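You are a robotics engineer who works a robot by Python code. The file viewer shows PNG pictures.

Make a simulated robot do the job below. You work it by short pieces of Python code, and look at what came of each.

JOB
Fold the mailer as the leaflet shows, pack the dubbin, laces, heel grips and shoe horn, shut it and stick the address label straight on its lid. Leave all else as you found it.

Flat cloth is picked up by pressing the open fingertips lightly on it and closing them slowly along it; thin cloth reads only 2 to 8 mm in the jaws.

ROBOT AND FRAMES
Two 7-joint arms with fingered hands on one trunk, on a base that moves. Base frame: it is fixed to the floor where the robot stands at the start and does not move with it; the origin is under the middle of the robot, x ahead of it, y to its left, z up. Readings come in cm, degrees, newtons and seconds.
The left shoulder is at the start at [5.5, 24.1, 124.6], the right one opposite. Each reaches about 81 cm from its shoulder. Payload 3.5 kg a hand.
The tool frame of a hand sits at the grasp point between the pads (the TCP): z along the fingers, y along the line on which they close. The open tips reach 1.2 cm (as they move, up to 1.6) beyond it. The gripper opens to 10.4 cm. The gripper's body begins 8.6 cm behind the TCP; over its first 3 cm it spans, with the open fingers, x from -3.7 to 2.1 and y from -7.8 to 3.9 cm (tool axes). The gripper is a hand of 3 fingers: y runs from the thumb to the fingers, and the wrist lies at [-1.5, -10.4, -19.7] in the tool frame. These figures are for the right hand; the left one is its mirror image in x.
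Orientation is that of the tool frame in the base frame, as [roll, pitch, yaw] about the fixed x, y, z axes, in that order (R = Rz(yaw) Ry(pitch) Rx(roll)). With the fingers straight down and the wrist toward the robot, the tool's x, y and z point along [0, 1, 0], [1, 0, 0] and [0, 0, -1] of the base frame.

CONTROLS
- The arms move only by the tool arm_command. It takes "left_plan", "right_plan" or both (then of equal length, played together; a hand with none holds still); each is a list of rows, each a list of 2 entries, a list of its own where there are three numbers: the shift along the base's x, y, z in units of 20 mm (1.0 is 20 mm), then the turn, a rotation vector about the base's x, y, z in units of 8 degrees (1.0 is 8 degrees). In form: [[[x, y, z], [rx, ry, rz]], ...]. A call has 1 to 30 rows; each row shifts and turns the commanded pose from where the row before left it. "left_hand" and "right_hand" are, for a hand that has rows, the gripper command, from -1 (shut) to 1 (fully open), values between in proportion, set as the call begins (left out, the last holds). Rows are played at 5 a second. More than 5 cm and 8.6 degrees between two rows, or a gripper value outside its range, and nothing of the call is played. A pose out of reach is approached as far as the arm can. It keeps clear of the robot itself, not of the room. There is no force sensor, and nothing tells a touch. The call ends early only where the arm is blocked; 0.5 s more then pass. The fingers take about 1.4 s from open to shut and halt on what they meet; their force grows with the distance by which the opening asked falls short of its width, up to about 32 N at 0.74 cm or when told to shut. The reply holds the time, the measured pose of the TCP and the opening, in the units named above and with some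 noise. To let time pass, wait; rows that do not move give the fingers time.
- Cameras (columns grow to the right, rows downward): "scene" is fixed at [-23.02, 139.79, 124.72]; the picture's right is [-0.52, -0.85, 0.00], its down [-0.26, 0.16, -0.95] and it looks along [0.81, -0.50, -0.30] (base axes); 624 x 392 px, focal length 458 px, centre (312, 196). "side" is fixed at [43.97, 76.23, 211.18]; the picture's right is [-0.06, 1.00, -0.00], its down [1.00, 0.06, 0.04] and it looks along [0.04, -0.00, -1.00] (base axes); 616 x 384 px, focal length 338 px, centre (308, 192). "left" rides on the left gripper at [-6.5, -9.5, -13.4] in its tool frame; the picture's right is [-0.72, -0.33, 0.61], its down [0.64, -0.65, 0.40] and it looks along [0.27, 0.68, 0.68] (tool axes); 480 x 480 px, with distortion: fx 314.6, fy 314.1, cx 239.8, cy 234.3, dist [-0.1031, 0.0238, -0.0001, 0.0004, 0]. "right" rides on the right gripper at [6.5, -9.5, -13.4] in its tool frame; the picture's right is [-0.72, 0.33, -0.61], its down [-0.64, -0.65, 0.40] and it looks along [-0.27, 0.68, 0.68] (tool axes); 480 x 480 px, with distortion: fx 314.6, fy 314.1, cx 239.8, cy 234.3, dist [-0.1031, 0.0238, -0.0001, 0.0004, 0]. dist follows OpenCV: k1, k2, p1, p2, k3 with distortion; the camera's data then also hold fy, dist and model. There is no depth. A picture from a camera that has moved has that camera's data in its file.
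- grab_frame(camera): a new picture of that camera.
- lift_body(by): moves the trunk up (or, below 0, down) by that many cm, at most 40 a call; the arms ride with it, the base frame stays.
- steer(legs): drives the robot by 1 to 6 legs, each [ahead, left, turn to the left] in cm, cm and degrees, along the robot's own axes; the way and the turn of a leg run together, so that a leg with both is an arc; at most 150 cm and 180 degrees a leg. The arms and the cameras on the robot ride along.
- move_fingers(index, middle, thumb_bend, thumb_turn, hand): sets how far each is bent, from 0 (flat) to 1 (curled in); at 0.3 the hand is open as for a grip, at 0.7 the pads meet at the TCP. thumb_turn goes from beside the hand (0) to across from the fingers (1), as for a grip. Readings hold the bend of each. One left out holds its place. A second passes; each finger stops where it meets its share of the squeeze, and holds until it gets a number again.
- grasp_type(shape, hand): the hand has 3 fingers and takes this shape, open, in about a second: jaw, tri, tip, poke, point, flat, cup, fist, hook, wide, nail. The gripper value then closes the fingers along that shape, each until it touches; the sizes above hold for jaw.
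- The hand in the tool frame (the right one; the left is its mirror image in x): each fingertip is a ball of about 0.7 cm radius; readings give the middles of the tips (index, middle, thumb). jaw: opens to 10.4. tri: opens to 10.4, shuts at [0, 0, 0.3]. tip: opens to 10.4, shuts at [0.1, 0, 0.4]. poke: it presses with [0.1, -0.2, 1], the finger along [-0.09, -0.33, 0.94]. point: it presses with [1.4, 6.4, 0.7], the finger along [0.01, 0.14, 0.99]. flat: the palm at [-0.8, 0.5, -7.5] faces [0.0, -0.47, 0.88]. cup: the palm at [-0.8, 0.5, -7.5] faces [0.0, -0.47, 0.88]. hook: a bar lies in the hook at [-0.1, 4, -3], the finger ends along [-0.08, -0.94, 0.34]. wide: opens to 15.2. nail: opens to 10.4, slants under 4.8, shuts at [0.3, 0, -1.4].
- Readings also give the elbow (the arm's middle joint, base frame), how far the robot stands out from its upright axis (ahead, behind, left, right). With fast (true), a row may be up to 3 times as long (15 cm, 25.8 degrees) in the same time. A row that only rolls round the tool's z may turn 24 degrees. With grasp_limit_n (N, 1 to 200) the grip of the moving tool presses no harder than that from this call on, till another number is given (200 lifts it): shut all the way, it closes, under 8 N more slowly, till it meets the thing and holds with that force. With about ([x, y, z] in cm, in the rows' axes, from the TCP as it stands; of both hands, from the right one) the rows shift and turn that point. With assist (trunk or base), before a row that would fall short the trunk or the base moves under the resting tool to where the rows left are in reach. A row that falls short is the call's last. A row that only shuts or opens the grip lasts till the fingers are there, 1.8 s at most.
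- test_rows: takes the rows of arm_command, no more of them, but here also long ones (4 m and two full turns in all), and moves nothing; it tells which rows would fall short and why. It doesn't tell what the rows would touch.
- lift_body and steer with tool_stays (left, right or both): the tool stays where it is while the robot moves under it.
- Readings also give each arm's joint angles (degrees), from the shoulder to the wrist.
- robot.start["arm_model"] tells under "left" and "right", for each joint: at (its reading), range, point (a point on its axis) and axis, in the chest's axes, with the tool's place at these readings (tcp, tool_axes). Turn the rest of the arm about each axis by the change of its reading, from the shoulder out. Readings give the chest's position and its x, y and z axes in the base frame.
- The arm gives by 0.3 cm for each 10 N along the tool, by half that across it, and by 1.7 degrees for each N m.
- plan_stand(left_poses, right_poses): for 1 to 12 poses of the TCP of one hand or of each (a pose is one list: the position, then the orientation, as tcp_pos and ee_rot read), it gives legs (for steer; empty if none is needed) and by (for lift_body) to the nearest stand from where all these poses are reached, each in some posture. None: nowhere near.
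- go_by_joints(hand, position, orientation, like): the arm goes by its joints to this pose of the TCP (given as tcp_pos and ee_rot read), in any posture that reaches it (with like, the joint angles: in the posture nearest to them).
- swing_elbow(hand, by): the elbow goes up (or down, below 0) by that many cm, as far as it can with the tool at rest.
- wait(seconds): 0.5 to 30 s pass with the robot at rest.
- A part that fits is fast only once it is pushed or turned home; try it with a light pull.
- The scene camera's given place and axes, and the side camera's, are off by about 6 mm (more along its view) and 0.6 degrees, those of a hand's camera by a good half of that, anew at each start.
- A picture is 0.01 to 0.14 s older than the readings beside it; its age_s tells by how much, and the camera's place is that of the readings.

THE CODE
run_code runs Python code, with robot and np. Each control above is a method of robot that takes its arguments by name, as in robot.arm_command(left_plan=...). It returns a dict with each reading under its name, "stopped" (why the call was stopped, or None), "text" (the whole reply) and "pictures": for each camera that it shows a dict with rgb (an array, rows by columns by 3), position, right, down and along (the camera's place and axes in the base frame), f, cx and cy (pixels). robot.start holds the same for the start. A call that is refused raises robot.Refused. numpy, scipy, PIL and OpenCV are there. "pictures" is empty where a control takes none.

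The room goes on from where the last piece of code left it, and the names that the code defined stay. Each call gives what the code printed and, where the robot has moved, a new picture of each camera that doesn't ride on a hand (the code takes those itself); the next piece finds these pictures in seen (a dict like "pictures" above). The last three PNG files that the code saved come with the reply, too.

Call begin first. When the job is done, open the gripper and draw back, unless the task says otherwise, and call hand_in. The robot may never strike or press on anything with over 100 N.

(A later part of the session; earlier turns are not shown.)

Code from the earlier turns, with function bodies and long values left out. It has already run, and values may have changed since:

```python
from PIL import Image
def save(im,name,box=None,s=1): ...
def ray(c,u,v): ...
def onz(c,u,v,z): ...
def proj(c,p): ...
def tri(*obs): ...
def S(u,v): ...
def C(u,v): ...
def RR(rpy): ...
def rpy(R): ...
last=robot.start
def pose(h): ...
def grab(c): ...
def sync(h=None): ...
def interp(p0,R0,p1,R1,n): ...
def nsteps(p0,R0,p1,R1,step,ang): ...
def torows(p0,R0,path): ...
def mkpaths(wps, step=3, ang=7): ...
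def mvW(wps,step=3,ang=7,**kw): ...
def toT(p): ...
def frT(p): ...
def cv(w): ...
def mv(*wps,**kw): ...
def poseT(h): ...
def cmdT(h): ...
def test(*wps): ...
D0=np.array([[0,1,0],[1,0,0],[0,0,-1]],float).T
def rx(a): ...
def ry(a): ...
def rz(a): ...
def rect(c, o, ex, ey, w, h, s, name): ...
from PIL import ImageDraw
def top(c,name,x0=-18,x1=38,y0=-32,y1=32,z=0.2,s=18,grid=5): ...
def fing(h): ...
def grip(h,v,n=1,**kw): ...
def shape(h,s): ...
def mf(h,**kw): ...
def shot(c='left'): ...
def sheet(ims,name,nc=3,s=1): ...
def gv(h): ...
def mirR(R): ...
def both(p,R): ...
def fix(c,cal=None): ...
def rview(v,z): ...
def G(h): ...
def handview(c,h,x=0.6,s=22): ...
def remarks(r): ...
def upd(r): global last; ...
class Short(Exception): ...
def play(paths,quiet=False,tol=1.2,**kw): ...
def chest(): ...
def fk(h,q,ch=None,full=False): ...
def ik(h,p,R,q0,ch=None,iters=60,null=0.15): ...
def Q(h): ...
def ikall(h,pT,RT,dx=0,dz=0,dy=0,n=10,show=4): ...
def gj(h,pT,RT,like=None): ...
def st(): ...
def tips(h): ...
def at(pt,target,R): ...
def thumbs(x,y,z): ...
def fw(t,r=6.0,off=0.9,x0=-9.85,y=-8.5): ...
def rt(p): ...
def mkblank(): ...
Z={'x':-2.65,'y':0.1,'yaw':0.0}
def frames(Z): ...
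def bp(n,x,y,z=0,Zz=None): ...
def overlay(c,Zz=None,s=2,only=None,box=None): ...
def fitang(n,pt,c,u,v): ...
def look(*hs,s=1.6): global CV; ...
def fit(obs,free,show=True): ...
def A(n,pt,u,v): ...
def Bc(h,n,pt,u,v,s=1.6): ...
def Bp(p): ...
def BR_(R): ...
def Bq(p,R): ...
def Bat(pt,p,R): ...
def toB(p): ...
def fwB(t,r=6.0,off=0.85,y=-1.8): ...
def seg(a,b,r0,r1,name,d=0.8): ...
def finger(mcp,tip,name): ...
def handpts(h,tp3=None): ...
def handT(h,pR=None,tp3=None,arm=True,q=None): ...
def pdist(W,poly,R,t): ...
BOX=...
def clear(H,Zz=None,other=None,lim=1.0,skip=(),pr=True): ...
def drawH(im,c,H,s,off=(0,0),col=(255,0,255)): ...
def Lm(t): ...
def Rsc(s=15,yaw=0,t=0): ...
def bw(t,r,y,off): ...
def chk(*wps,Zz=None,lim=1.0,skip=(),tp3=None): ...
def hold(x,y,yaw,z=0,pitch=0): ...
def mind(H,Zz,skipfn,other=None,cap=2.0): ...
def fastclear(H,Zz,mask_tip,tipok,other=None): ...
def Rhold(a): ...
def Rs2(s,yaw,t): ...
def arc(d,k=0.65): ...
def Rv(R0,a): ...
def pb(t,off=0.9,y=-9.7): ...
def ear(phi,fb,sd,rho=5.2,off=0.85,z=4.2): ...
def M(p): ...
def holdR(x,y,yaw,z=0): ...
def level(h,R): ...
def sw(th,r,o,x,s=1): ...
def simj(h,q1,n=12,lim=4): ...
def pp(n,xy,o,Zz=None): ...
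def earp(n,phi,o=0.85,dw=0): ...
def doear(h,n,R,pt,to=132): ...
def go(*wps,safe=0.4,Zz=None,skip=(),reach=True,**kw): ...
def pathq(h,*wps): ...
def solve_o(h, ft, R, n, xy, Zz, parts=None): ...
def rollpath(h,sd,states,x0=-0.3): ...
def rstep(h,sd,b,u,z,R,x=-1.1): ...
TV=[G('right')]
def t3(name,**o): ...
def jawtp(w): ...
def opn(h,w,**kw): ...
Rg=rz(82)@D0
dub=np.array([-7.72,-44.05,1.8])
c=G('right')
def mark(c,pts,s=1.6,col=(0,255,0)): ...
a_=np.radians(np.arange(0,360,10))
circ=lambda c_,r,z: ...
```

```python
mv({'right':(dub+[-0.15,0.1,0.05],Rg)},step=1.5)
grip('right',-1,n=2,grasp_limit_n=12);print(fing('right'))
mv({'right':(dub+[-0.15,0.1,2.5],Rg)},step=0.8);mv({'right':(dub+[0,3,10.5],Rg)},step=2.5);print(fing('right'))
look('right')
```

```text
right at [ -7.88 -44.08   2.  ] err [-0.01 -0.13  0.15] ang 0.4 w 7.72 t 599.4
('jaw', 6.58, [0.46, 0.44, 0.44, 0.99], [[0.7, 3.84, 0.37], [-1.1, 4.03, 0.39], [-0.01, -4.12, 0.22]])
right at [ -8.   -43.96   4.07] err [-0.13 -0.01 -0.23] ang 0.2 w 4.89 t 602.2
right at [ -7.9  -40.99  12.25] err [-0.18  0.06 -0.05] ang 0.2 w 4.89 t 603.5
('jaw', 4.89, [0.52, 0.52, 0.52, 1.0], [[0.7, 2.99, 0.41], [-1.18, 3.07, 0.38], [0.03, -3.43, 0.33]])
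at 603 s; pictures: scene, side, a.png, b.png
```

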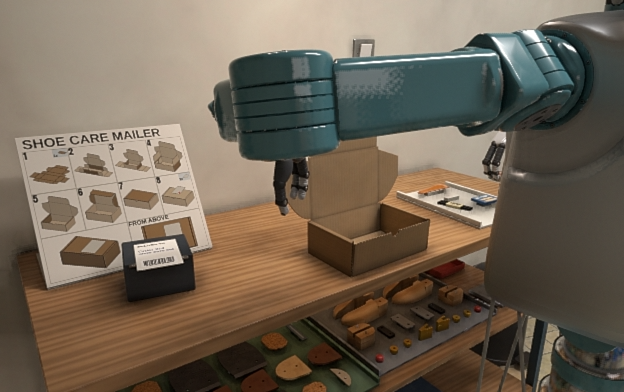

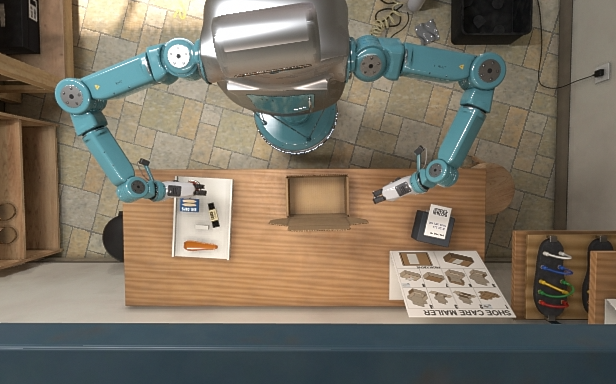

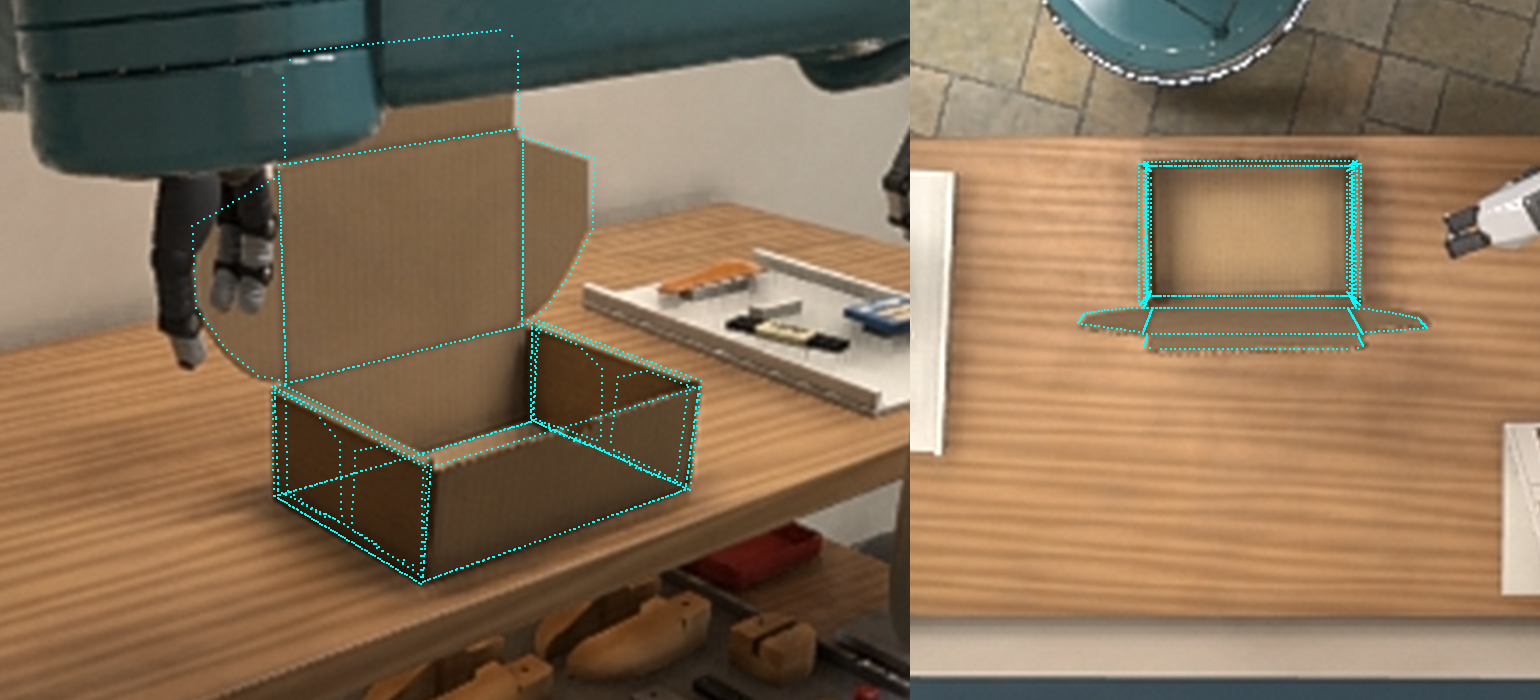

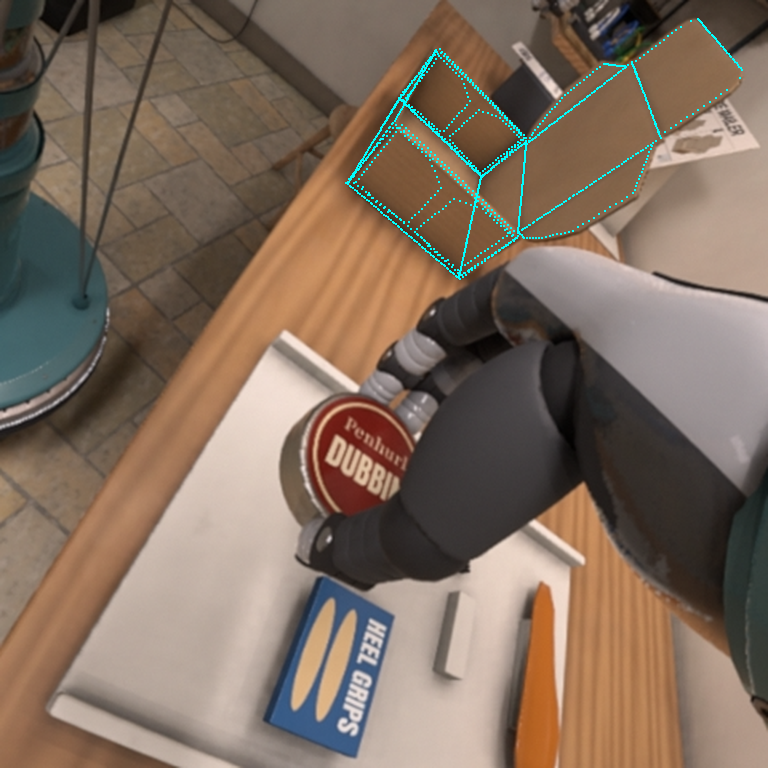

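```python
p,R=poseT('right');c=CV['right']
ims=[]
for zt in(-0.1,0.6):
    pts=np.vstack([circ([0,-0.3],2.75,zt),circ([0,-0.3],2.65,zt+1.75)])@R.T+p
    ims.append(mark(c,pts,s=4)[900:1500,600:1200])
Image.fromarray(np.hstack(ims)).save('c.png')
```

```text
at 603 s; pictures: c.png
```

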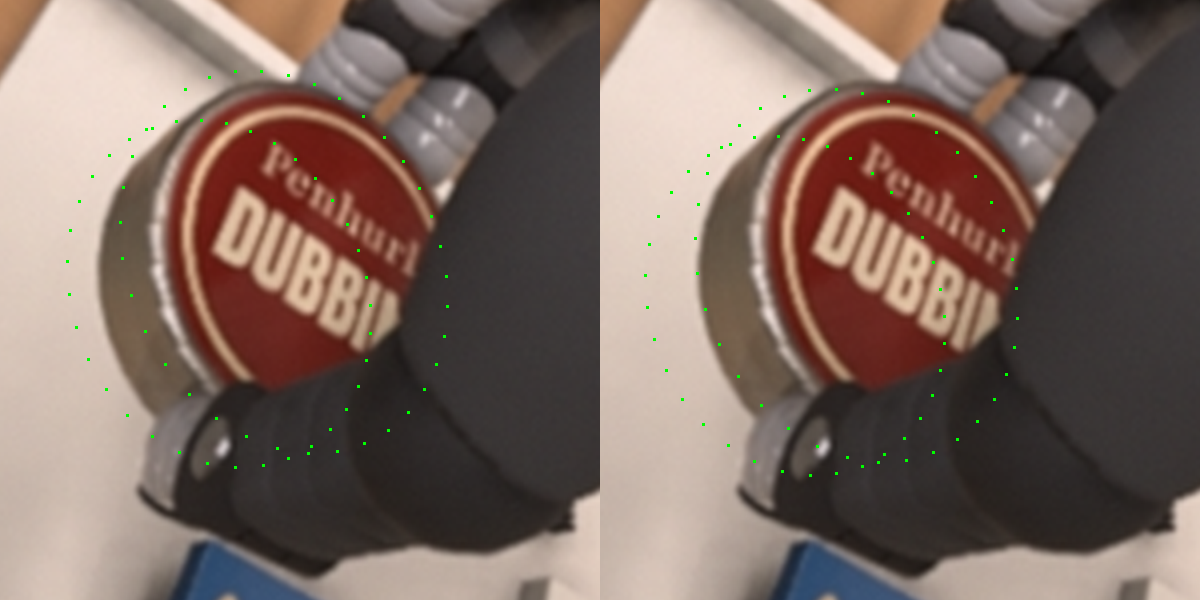

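```python
Rp_=rz(78)@D0
go({'right':Bq([-1,-15,12],Rp_)},{'right':Bq([1,3.8,11.5],Rp_)},{'right':Bq([3.1,4.0,7],Rp_)},{'right':Bq([3.1,4.0,3.2],Rp_)},step=2.5)
print(fing('right')[1])
mv({'right':Bq([3.1,4.0,1.85],Rp_)},step=0.7)
opn('right',6.4);upd(robot.wait(seconds=0.6));print(fing('right'))
go({'right':Bq([2.8,3.8,6],Rp_)},{'right':Bq([0,2,11.5],Rp_)},safe=0.1,step=2)
look('left','right')
```

```text
right at [-1.14  6.6   3.13] err [ 0.01  0.1  -0.07] ang 0.4 w 4.83 t 608.7
4.83
right at [-1.22  6.38  1.91] err [-0.07 -0.12  0.06] ang 0.2 w 4.8 t 609.5
('jaw', 6.47, [0.45, 0.45, 0.45, 0.99], [[0.52, 3.89, 0.37], [-1.03, 3.86, 0.43], [-0.03, -4.16, 0.33]])
right at [-4.38  4.56 11.3 ] err [-0.13  0.06 -0.2 ] ang 0.1 w 6.47 t 613.3
at 613 s; pictures: scene, side, a.png, b.png
```

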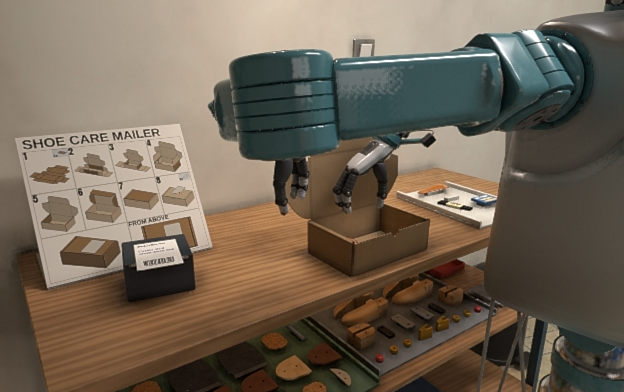

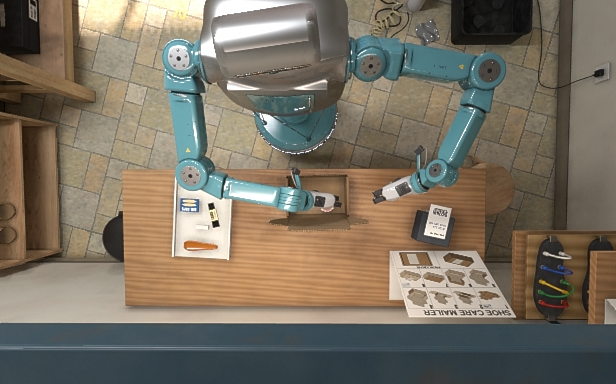

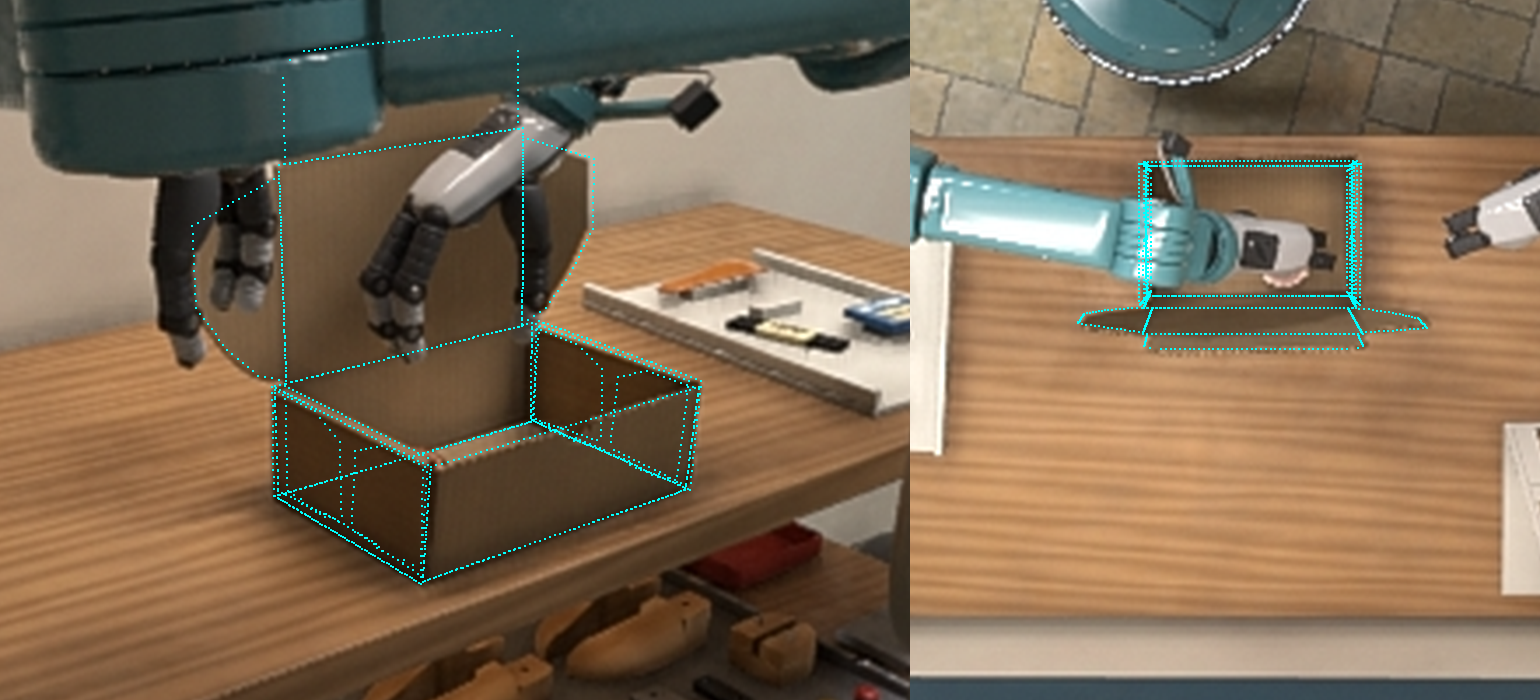

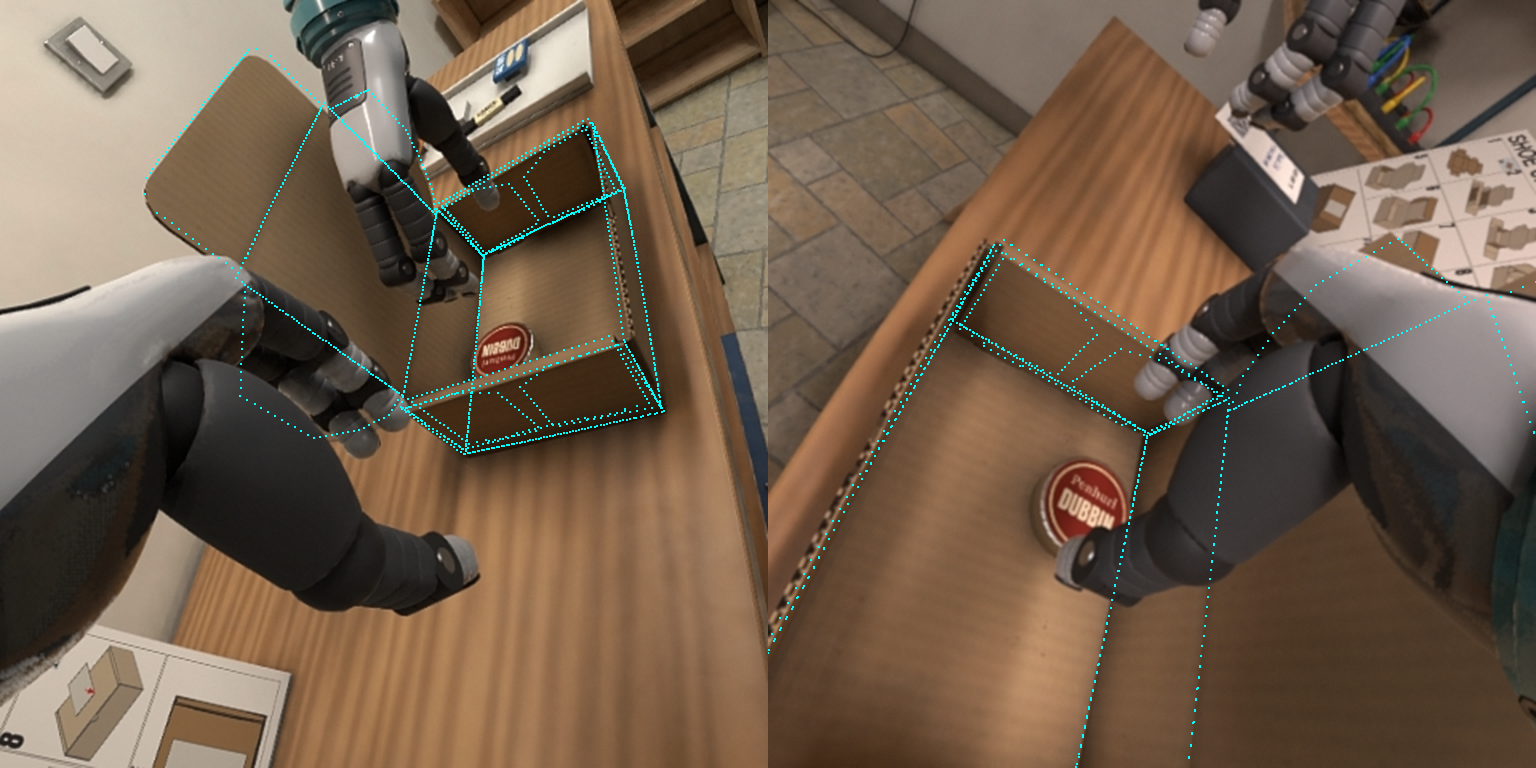

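```python
Rg=rz(102.5)@D0
lac=np.array([3.25,-37.12,1.45])
go({'right':Bq([-2,-15,12],Rp_)},{'right':(lac+[0,0,9],Rg)},step=3)
opn('right',4.4)
go({'right':(lac+[0,0,2.5],Rg)});print(fing('right'));st()
c=G('right')
def boxpts(c_,yaw,L,W,z):
    P_=np.array([[L,W],[-L,W],[-L,-W],[L,-W],[L,W]])/2;o=np.vstack([np.linspace(a,b,12) for a,b in zip(P_[:-1],P_[1:])])
    return np.c_[o,0*o[:,0]]@rz(yaw).T+[c_[0],c_[1],z]
Image.fromarray(mark(c,np.vstack([boxpts(lac,12.5,9.6,2.5,1.05),boxpts(lac,12.5,9.6,2.5,0.35)]),s=2.2)).save('a.png')
```

```text
right at [  3.32 -37.01  10.47] err [0.07 0.11 0.02] ang 0.2 w 6.45 t 616.9
right at [  3.19 -37.16   3.91] err [-0.06 -0.04 -0.04] ang 0.2 w 4.32 t 619.5
('jaw', 4.32, [0.53, 0.53, 0.54, 1.0], [[0.59, 2.88, 0.38], [-1.12, 2.9, 0.41], [0.02, -2.92, 0.28]])
base [6.96, 64.98, 3.3] chest [-44.26  -8.55  39.91] [-31.1, 44.3]
left [-6.78 24.49 17.06] [ 57.   87.5 -58.6 111.6 121.1 -48.4 -52.1] elbow [-38.73  45.52  38.22]
right [  3.19 -37.16   3.91] [ 73.4  42.7 -78.7  57.  116.2 -78.4 -96.8] elbow [-19.87 -51.13  30.62]
at 619 s; pictures: scene, side, a.png
```

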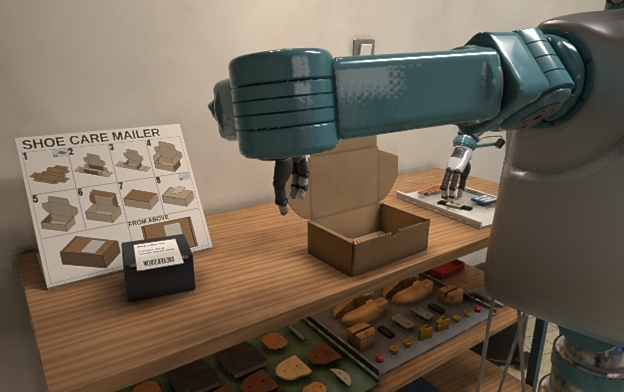

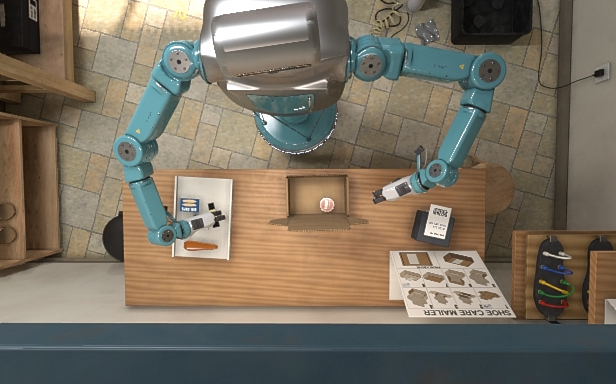

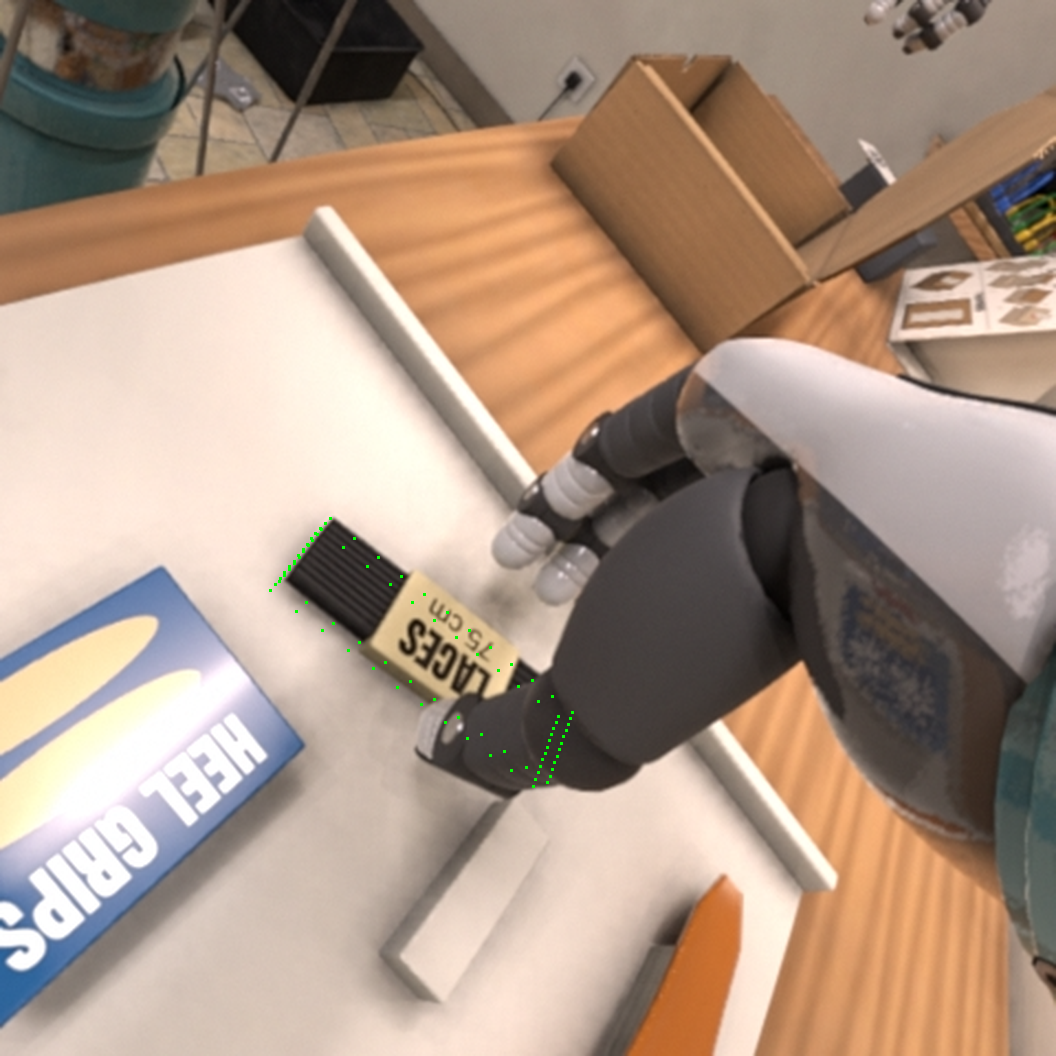

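```python
def shut(h,lim):
    grip(h,-1,n=1,grasp_limit_n=lim);w0=99
    for k in range(8):
        w=last[h+'_width']
        if abs(w-w0)<0.06: break
        w0=w;upd(robot.wait(seconds=0.5))
    print('shut',fing(h))
lac=lac+[-0.1,0.15,0]
mv({'right':(lac+[0,0,0.05],Rg)},step=0.8)
shut('right',10)
mv({'right':(lac+[0,0,3],Rg)},step=0.8);print(fing('right'))
look('right')
```

```text
right at [  3.15 -37.02   1.93] err [-0.   -0.05  0.43] ang 0.3 w 4.39 t 620.7
shut ('jaw', 2.29, [0.64, 0.64, 0.57, 1.0], [[0.53, 1.45, 0.36], [-1.06, 1.46, 0.33], [0.02, -2.54, 0.25]])
right at [  3.07 -37.03   4.26] err [-0.08 -0.06 -0.19] ang 0.1 w 2.11 t 623.7
('jaw', 2.11, [0.64, 0.64, 0.58, 1.0], [[0.53, 1.45, 0.36], [-1.13, 1.41, 0.41], [-0.06, -2.35, 0.25]])
at 624 s; pictures: scene, side, a.png, b.png
```

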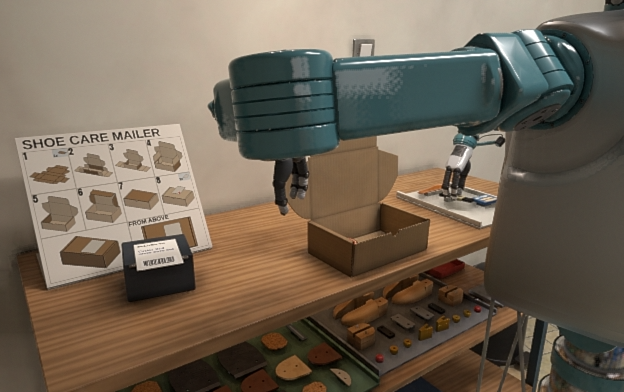

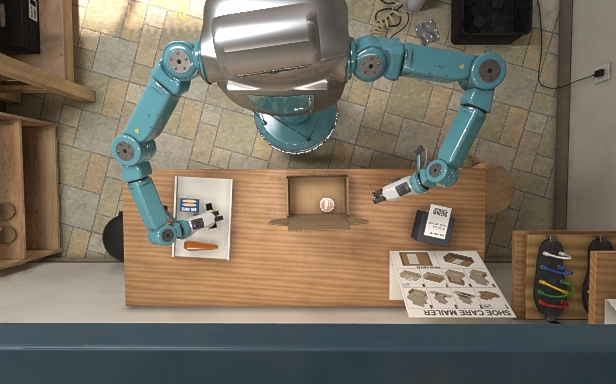

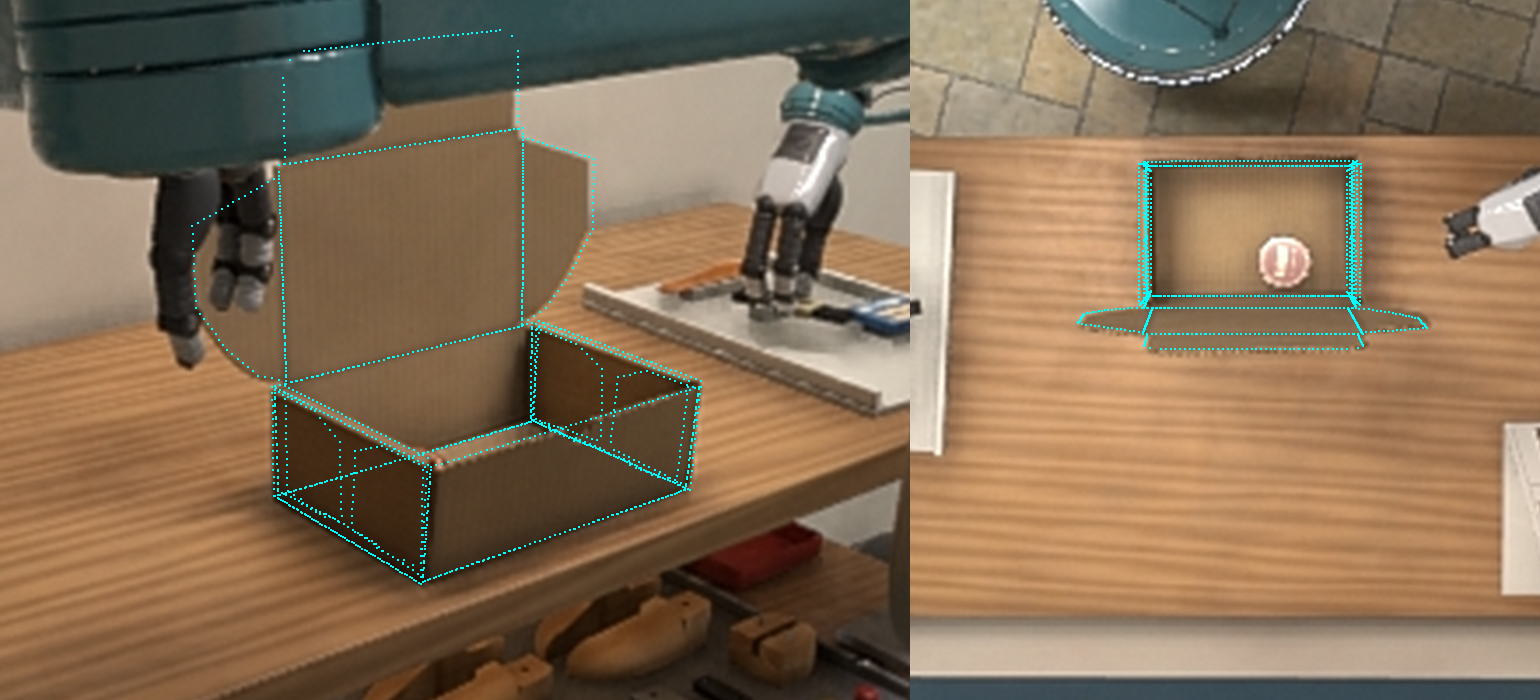

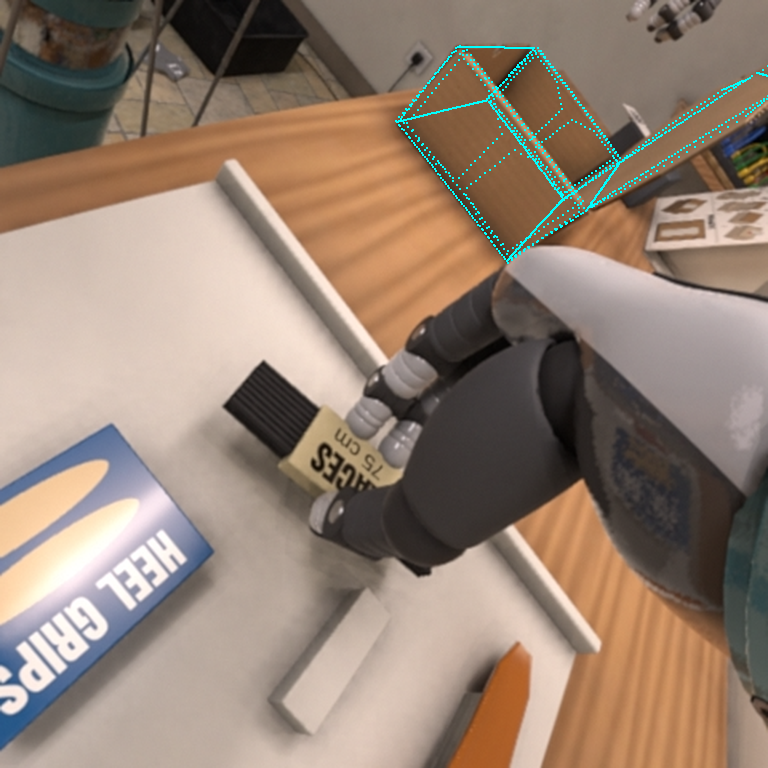

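```python
Rp_=ry(8)@D0
go({'right':(lac+[0,0,10.5],Rg)},{'right':([-4,-24,12.5],rz(45)@D0)},{'right':Bq([-0.8,-2,11.5],rz(5)@Rp_)},{'right':Bq([-1.0,-0.4,8],Rp_)},{'right':Bq([-1.1,-0.4,3.3],Rp_)},step=2.2,ang=6,safe=0.2)
print(fing('right'));st()
look('left','right')
```

```text
right at [-5.28  2.05  3.11] err [ 0.07 -0.05 -0.19] ang 0.4 w 0.0 t 630.7
('jaw', 0.0, [0.71, 0.71, 0.7, 1.0], [[0.51, 0.2, 0.37], [-1.0, 0.22, 0.34], [-0.04, -0.46, 0.24]])
base [6.96, 64.98, 3.3] chest [-44.26  -8.49  39.61] [-31.1, 44.3]
left [-6.77 24.42 16.97] [ 57.2  87.7 -58.4 111.8 121.2 -48.6 -51.9] elbow [-38.48  45.77  38.02]
right [-5.28  2.05  3.11] [ 71.9  -4.4 -92.6  84.9  36.5 -87.9  91.7] elbow [-15.28 -27.22  26.5 ]
at 631 s; pictures: scene, side, a.png, b.png
```

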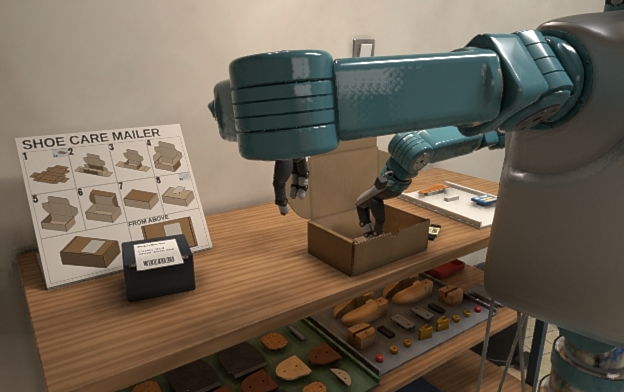

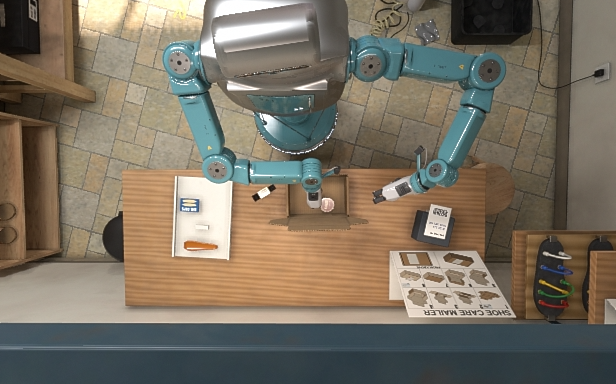

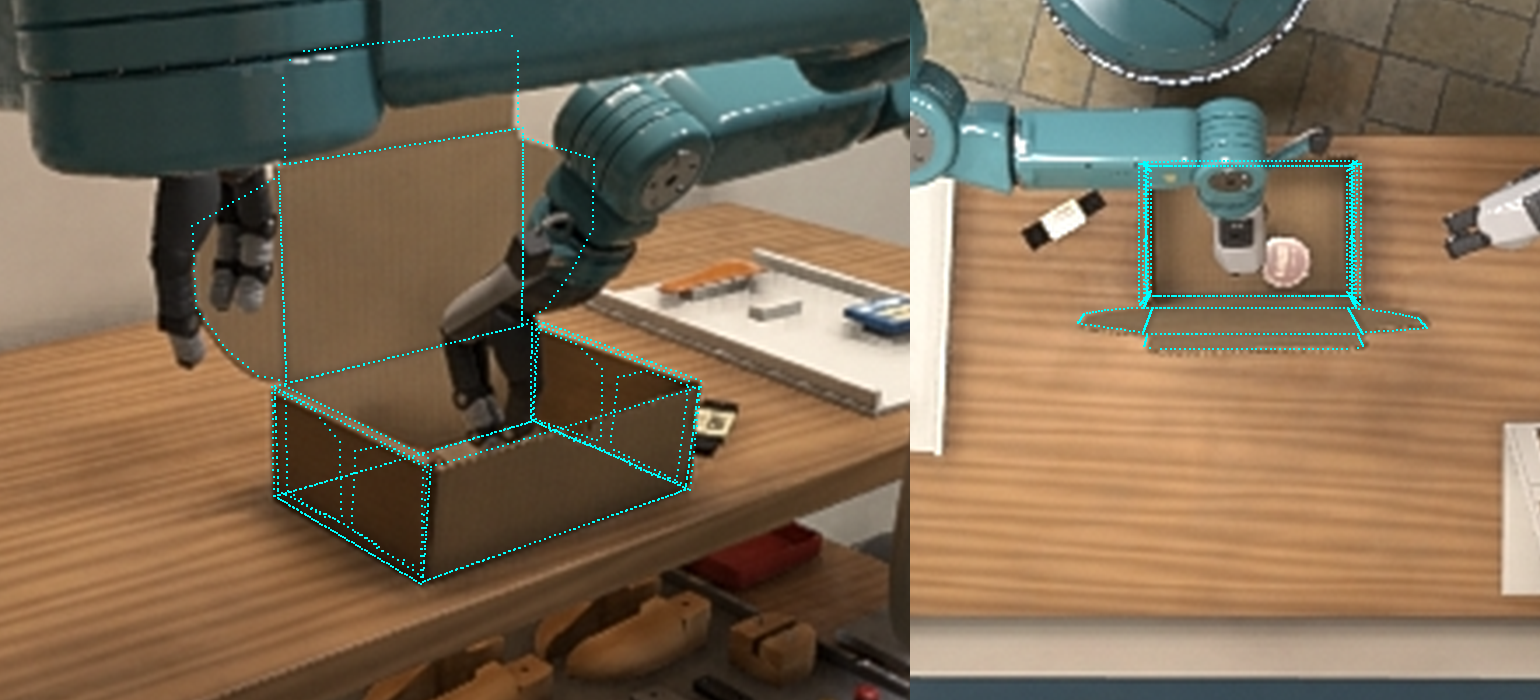

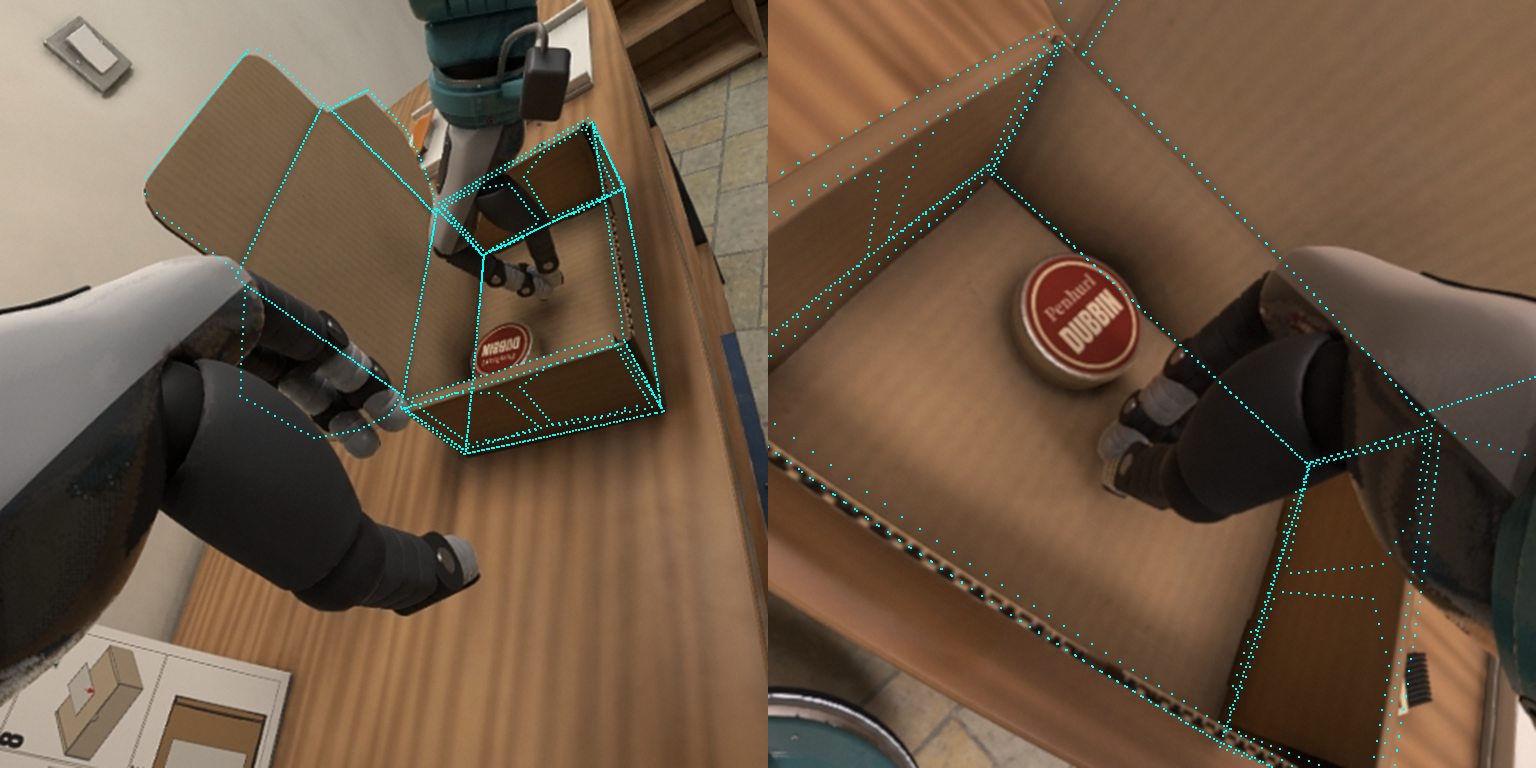

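```python
go({'right':Bq([-1.0,-0.6,10.5],Rp_)},safe=0.1,step=2.5)
go({'right':([-6,-22,11],rz(30)@D0)},step=3)
shape('right','nail');opn('right',3.8,grasp_limit_n=200);upd(robot.wait(seconds=0.8));print(fing('right'))
TV=[G('right')]
go({'right':([-7,-24,6],rz(30)@D0)});TV.append(G('right'))
go({'right':([-3,-25,7],rz(65)@D0)});TV.append(G('right'))
ims=[np.array(top(c,None,-13,2,-25,-10,z=0.8,s=34,grid=2)) for c in TV]
Image.fromarray(np.hstack(ims)).save('a.png')
Image.fromarray(np.hstack([np.array(Image.fromarray(c['rgb']).resize((768,768),Image.LANCZOS)) for c in TV[1:3]])).save('b.png')
```

```text
right at [-5.49  1.81 10.34] err [-0.24 -0.09 -0.16] ang 0.4 w 0.0 t 631.8
right at [ -5.95 -22.17  11.07] err [ 0.05 -0.17  0.07] ang 0.3 w 0.0 t 633.8
('nail', 3.7, [0.66, 0.93, 0.45, 1.0], [[0.12, 2.59, -1.41], [-0.83, -0.34, -4.63], [0.15, -2.68, -1.45]])
right at [ -7.02 -24.23   6.01] err [-0.02 -0.23  0.01] ang 0.4 w 3.7 t 638.5
right at [ -2.95 -25.06   7.  ] err [ 0.05 -0.06  0.  ] ang 0.3 w 3.7 t 639.9
at 640 s; pictures: scene, side, a.png, b.png
```

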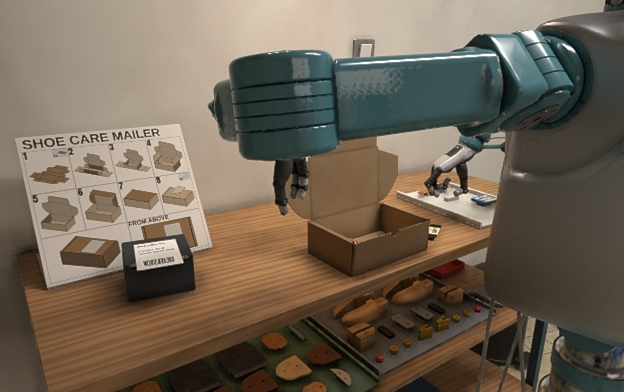

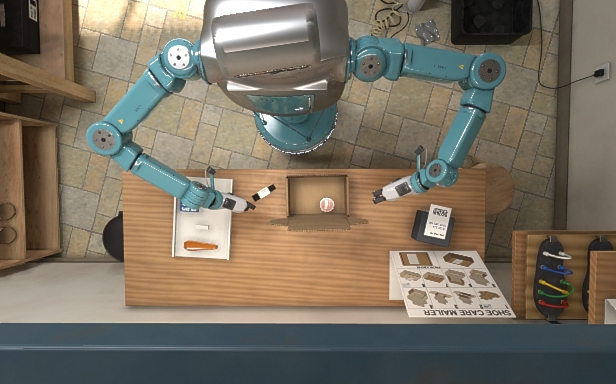

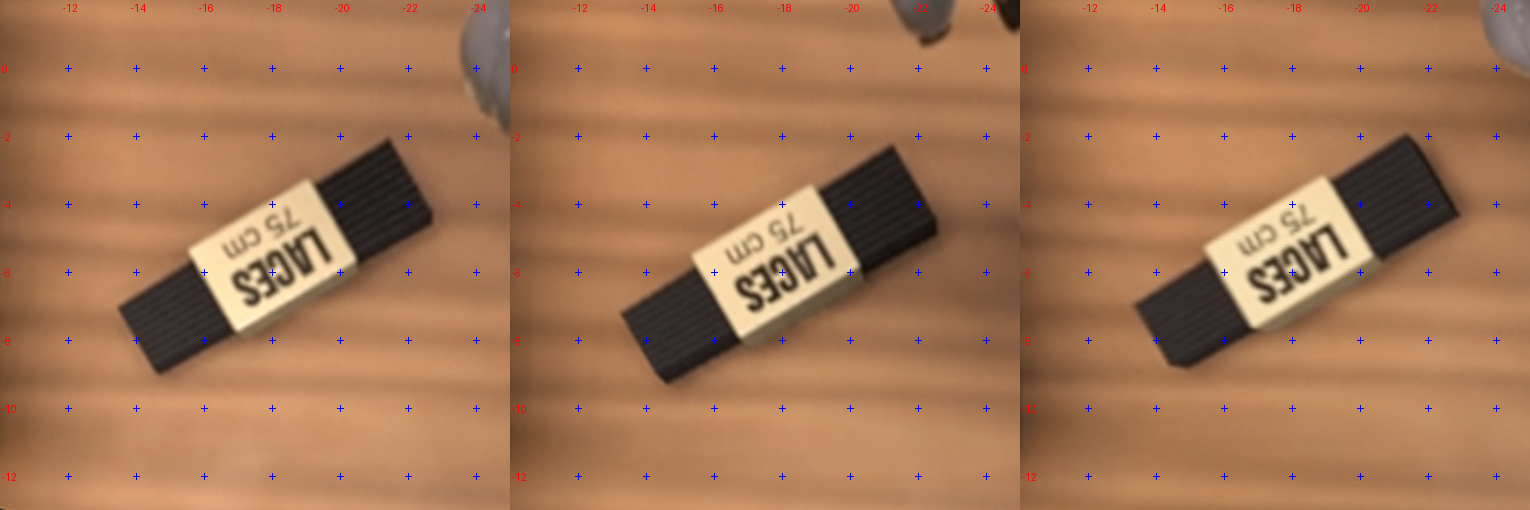

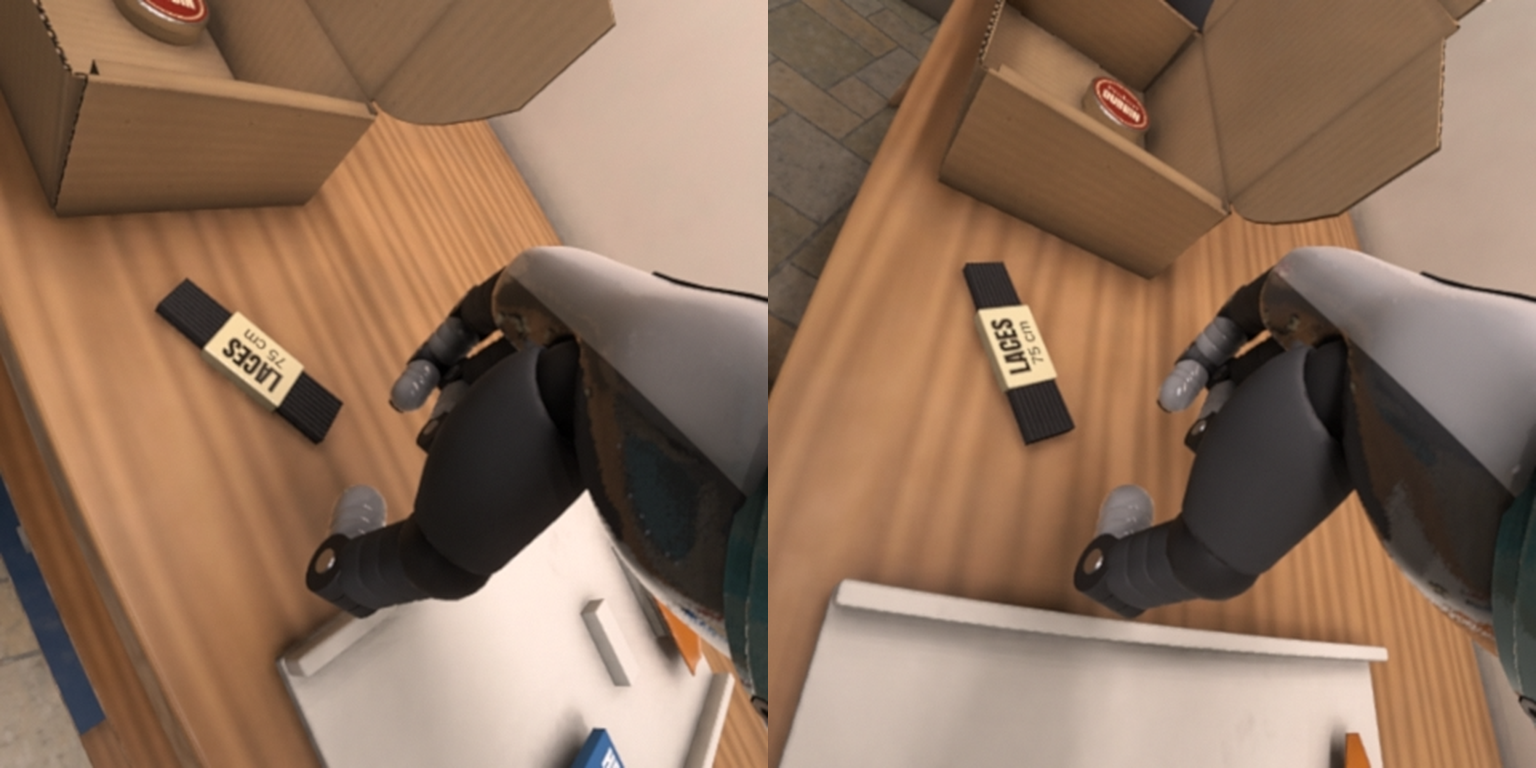

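```python
Rg=rz(30.5)@D0
nm_=np.array([0.14,-0.045,-1.43])
lac=np.array([-5.5,-17.95,0])
go({'right':at(nm_,lac+[0,0,5],Rg)},{'right':at(nm_,lac+[0,0,2],Rg)},step=2)
for z in(1.2,0.8,0.55,0.35):
    mv({'right':at(nm_,lac+[0,0,z],Rg)},step=0.6,quiet=True);print(z,tips('right')[[0,2]].round(2).tolist())
shut('right',6)
mv({'right':at(nm_,lac+[0,0,3.5],Rg)},step=0.8);print(fing('right'))
c=G('right');Image.fromarray(c['rgb'][170:430,90:350]).resize((1040,1040),Image.LANCZOS).save('a.png')
```

```text
right at [ -5.46 -18.04   0.43] err [-0.07  0.   -0.14] ang 0.2 w 3.7 t 641.7
1.2 [[-3.27, -16.87, 1.05], [-7.82, -19.52, 1.11]]
0.8 [[-3.28, -16.5, 0.68], [-7.84, -19.21, 0.75]]
0.55 [[-3.39, -16.53, 0.8], [-7.82, -19.19, 0.7]]
0.35 [[-3.32, -16.61, 0.9], [-7.75, -19.27, 0.78]]
shut ('nail', 2.44, [0.72, 0.99, 0.5, 1.0], [[0.16, 1.92, -1.42], [-0.98, -0.28, -5.63], [0.27, -1.99, -1.44]])
right at [ -5.31 -18.16   1.82] err [ 0.08 -0.11 -0.25] ang 0.3 w 2.33 t 647.4
('nail', 2.33, [0.72, 1.0, 0.5, 1.0], [[0.3, 1.76, -1.45], [-0.83, -0.25, -5.93], [0.27, -1.99, -1.44]])
at 647 s; pictures: scene, side, a.png
```

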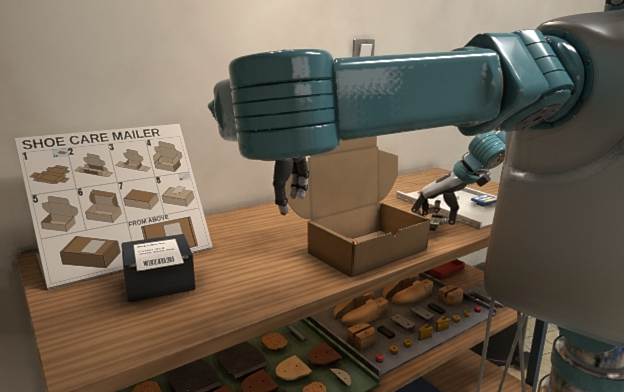

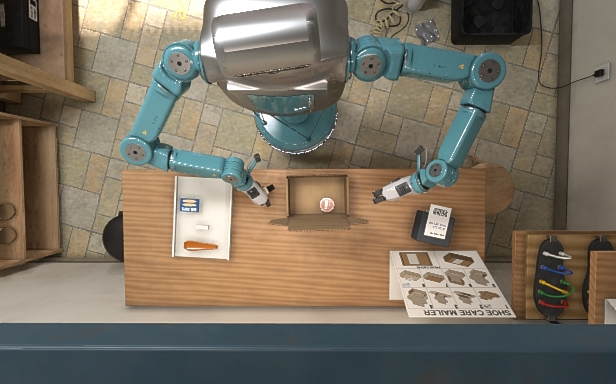

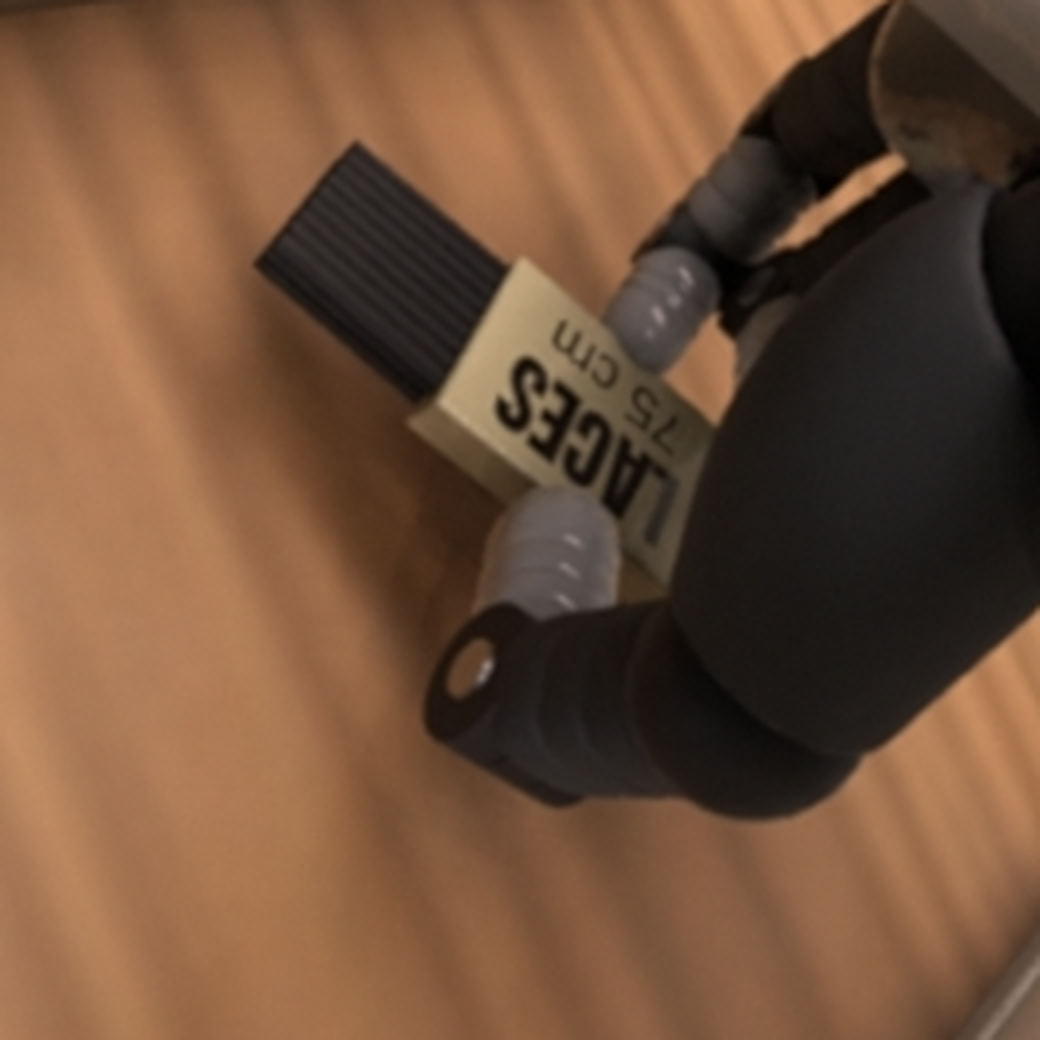

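```python
c0=G('right')
for k in range(3): upd(robot.wait(seconds=2));print(fing('right')[1],fing('right')[3])
c=G('right');Image.fromarray(np.hstack([c0['rgb'][170:430,90:350],c['rgb'][170:430,90:350]])).resize((1560,780),Image.LANCZOS).save('a.png')
for x,pit in[(-0.6,0),(-0.9,8)]:
    clear(handT('right',Bat(nm_,[x,-1.5,1.2],ry(pit)@D0)),lim=1.5,skip=('floor','table'))
```

```text
2.33 [[0.3, 1.76, -1.45], [-0.83, -0.25, -5.93], [0.27, -1.99, -1.44]]
2.33 [[0.3, 1.76, -1.45], [-0.83, -0.25, -5.93], [0.27, -1.99, -1.44]]
2.33 [[0.3, 1.76, -1.45], [-0.83, -0.25, -5.93], [0.27, -1.99, -1.44]]
    {'th2/F': 0.5, 'thT/F': 0.7, 'th1/F': 0.8}
    {'th2/F': 0.4, 'thT/F': 0.5, 'th1/F': 1.2}
at 653 s; pictures: scene, side, a.png
```

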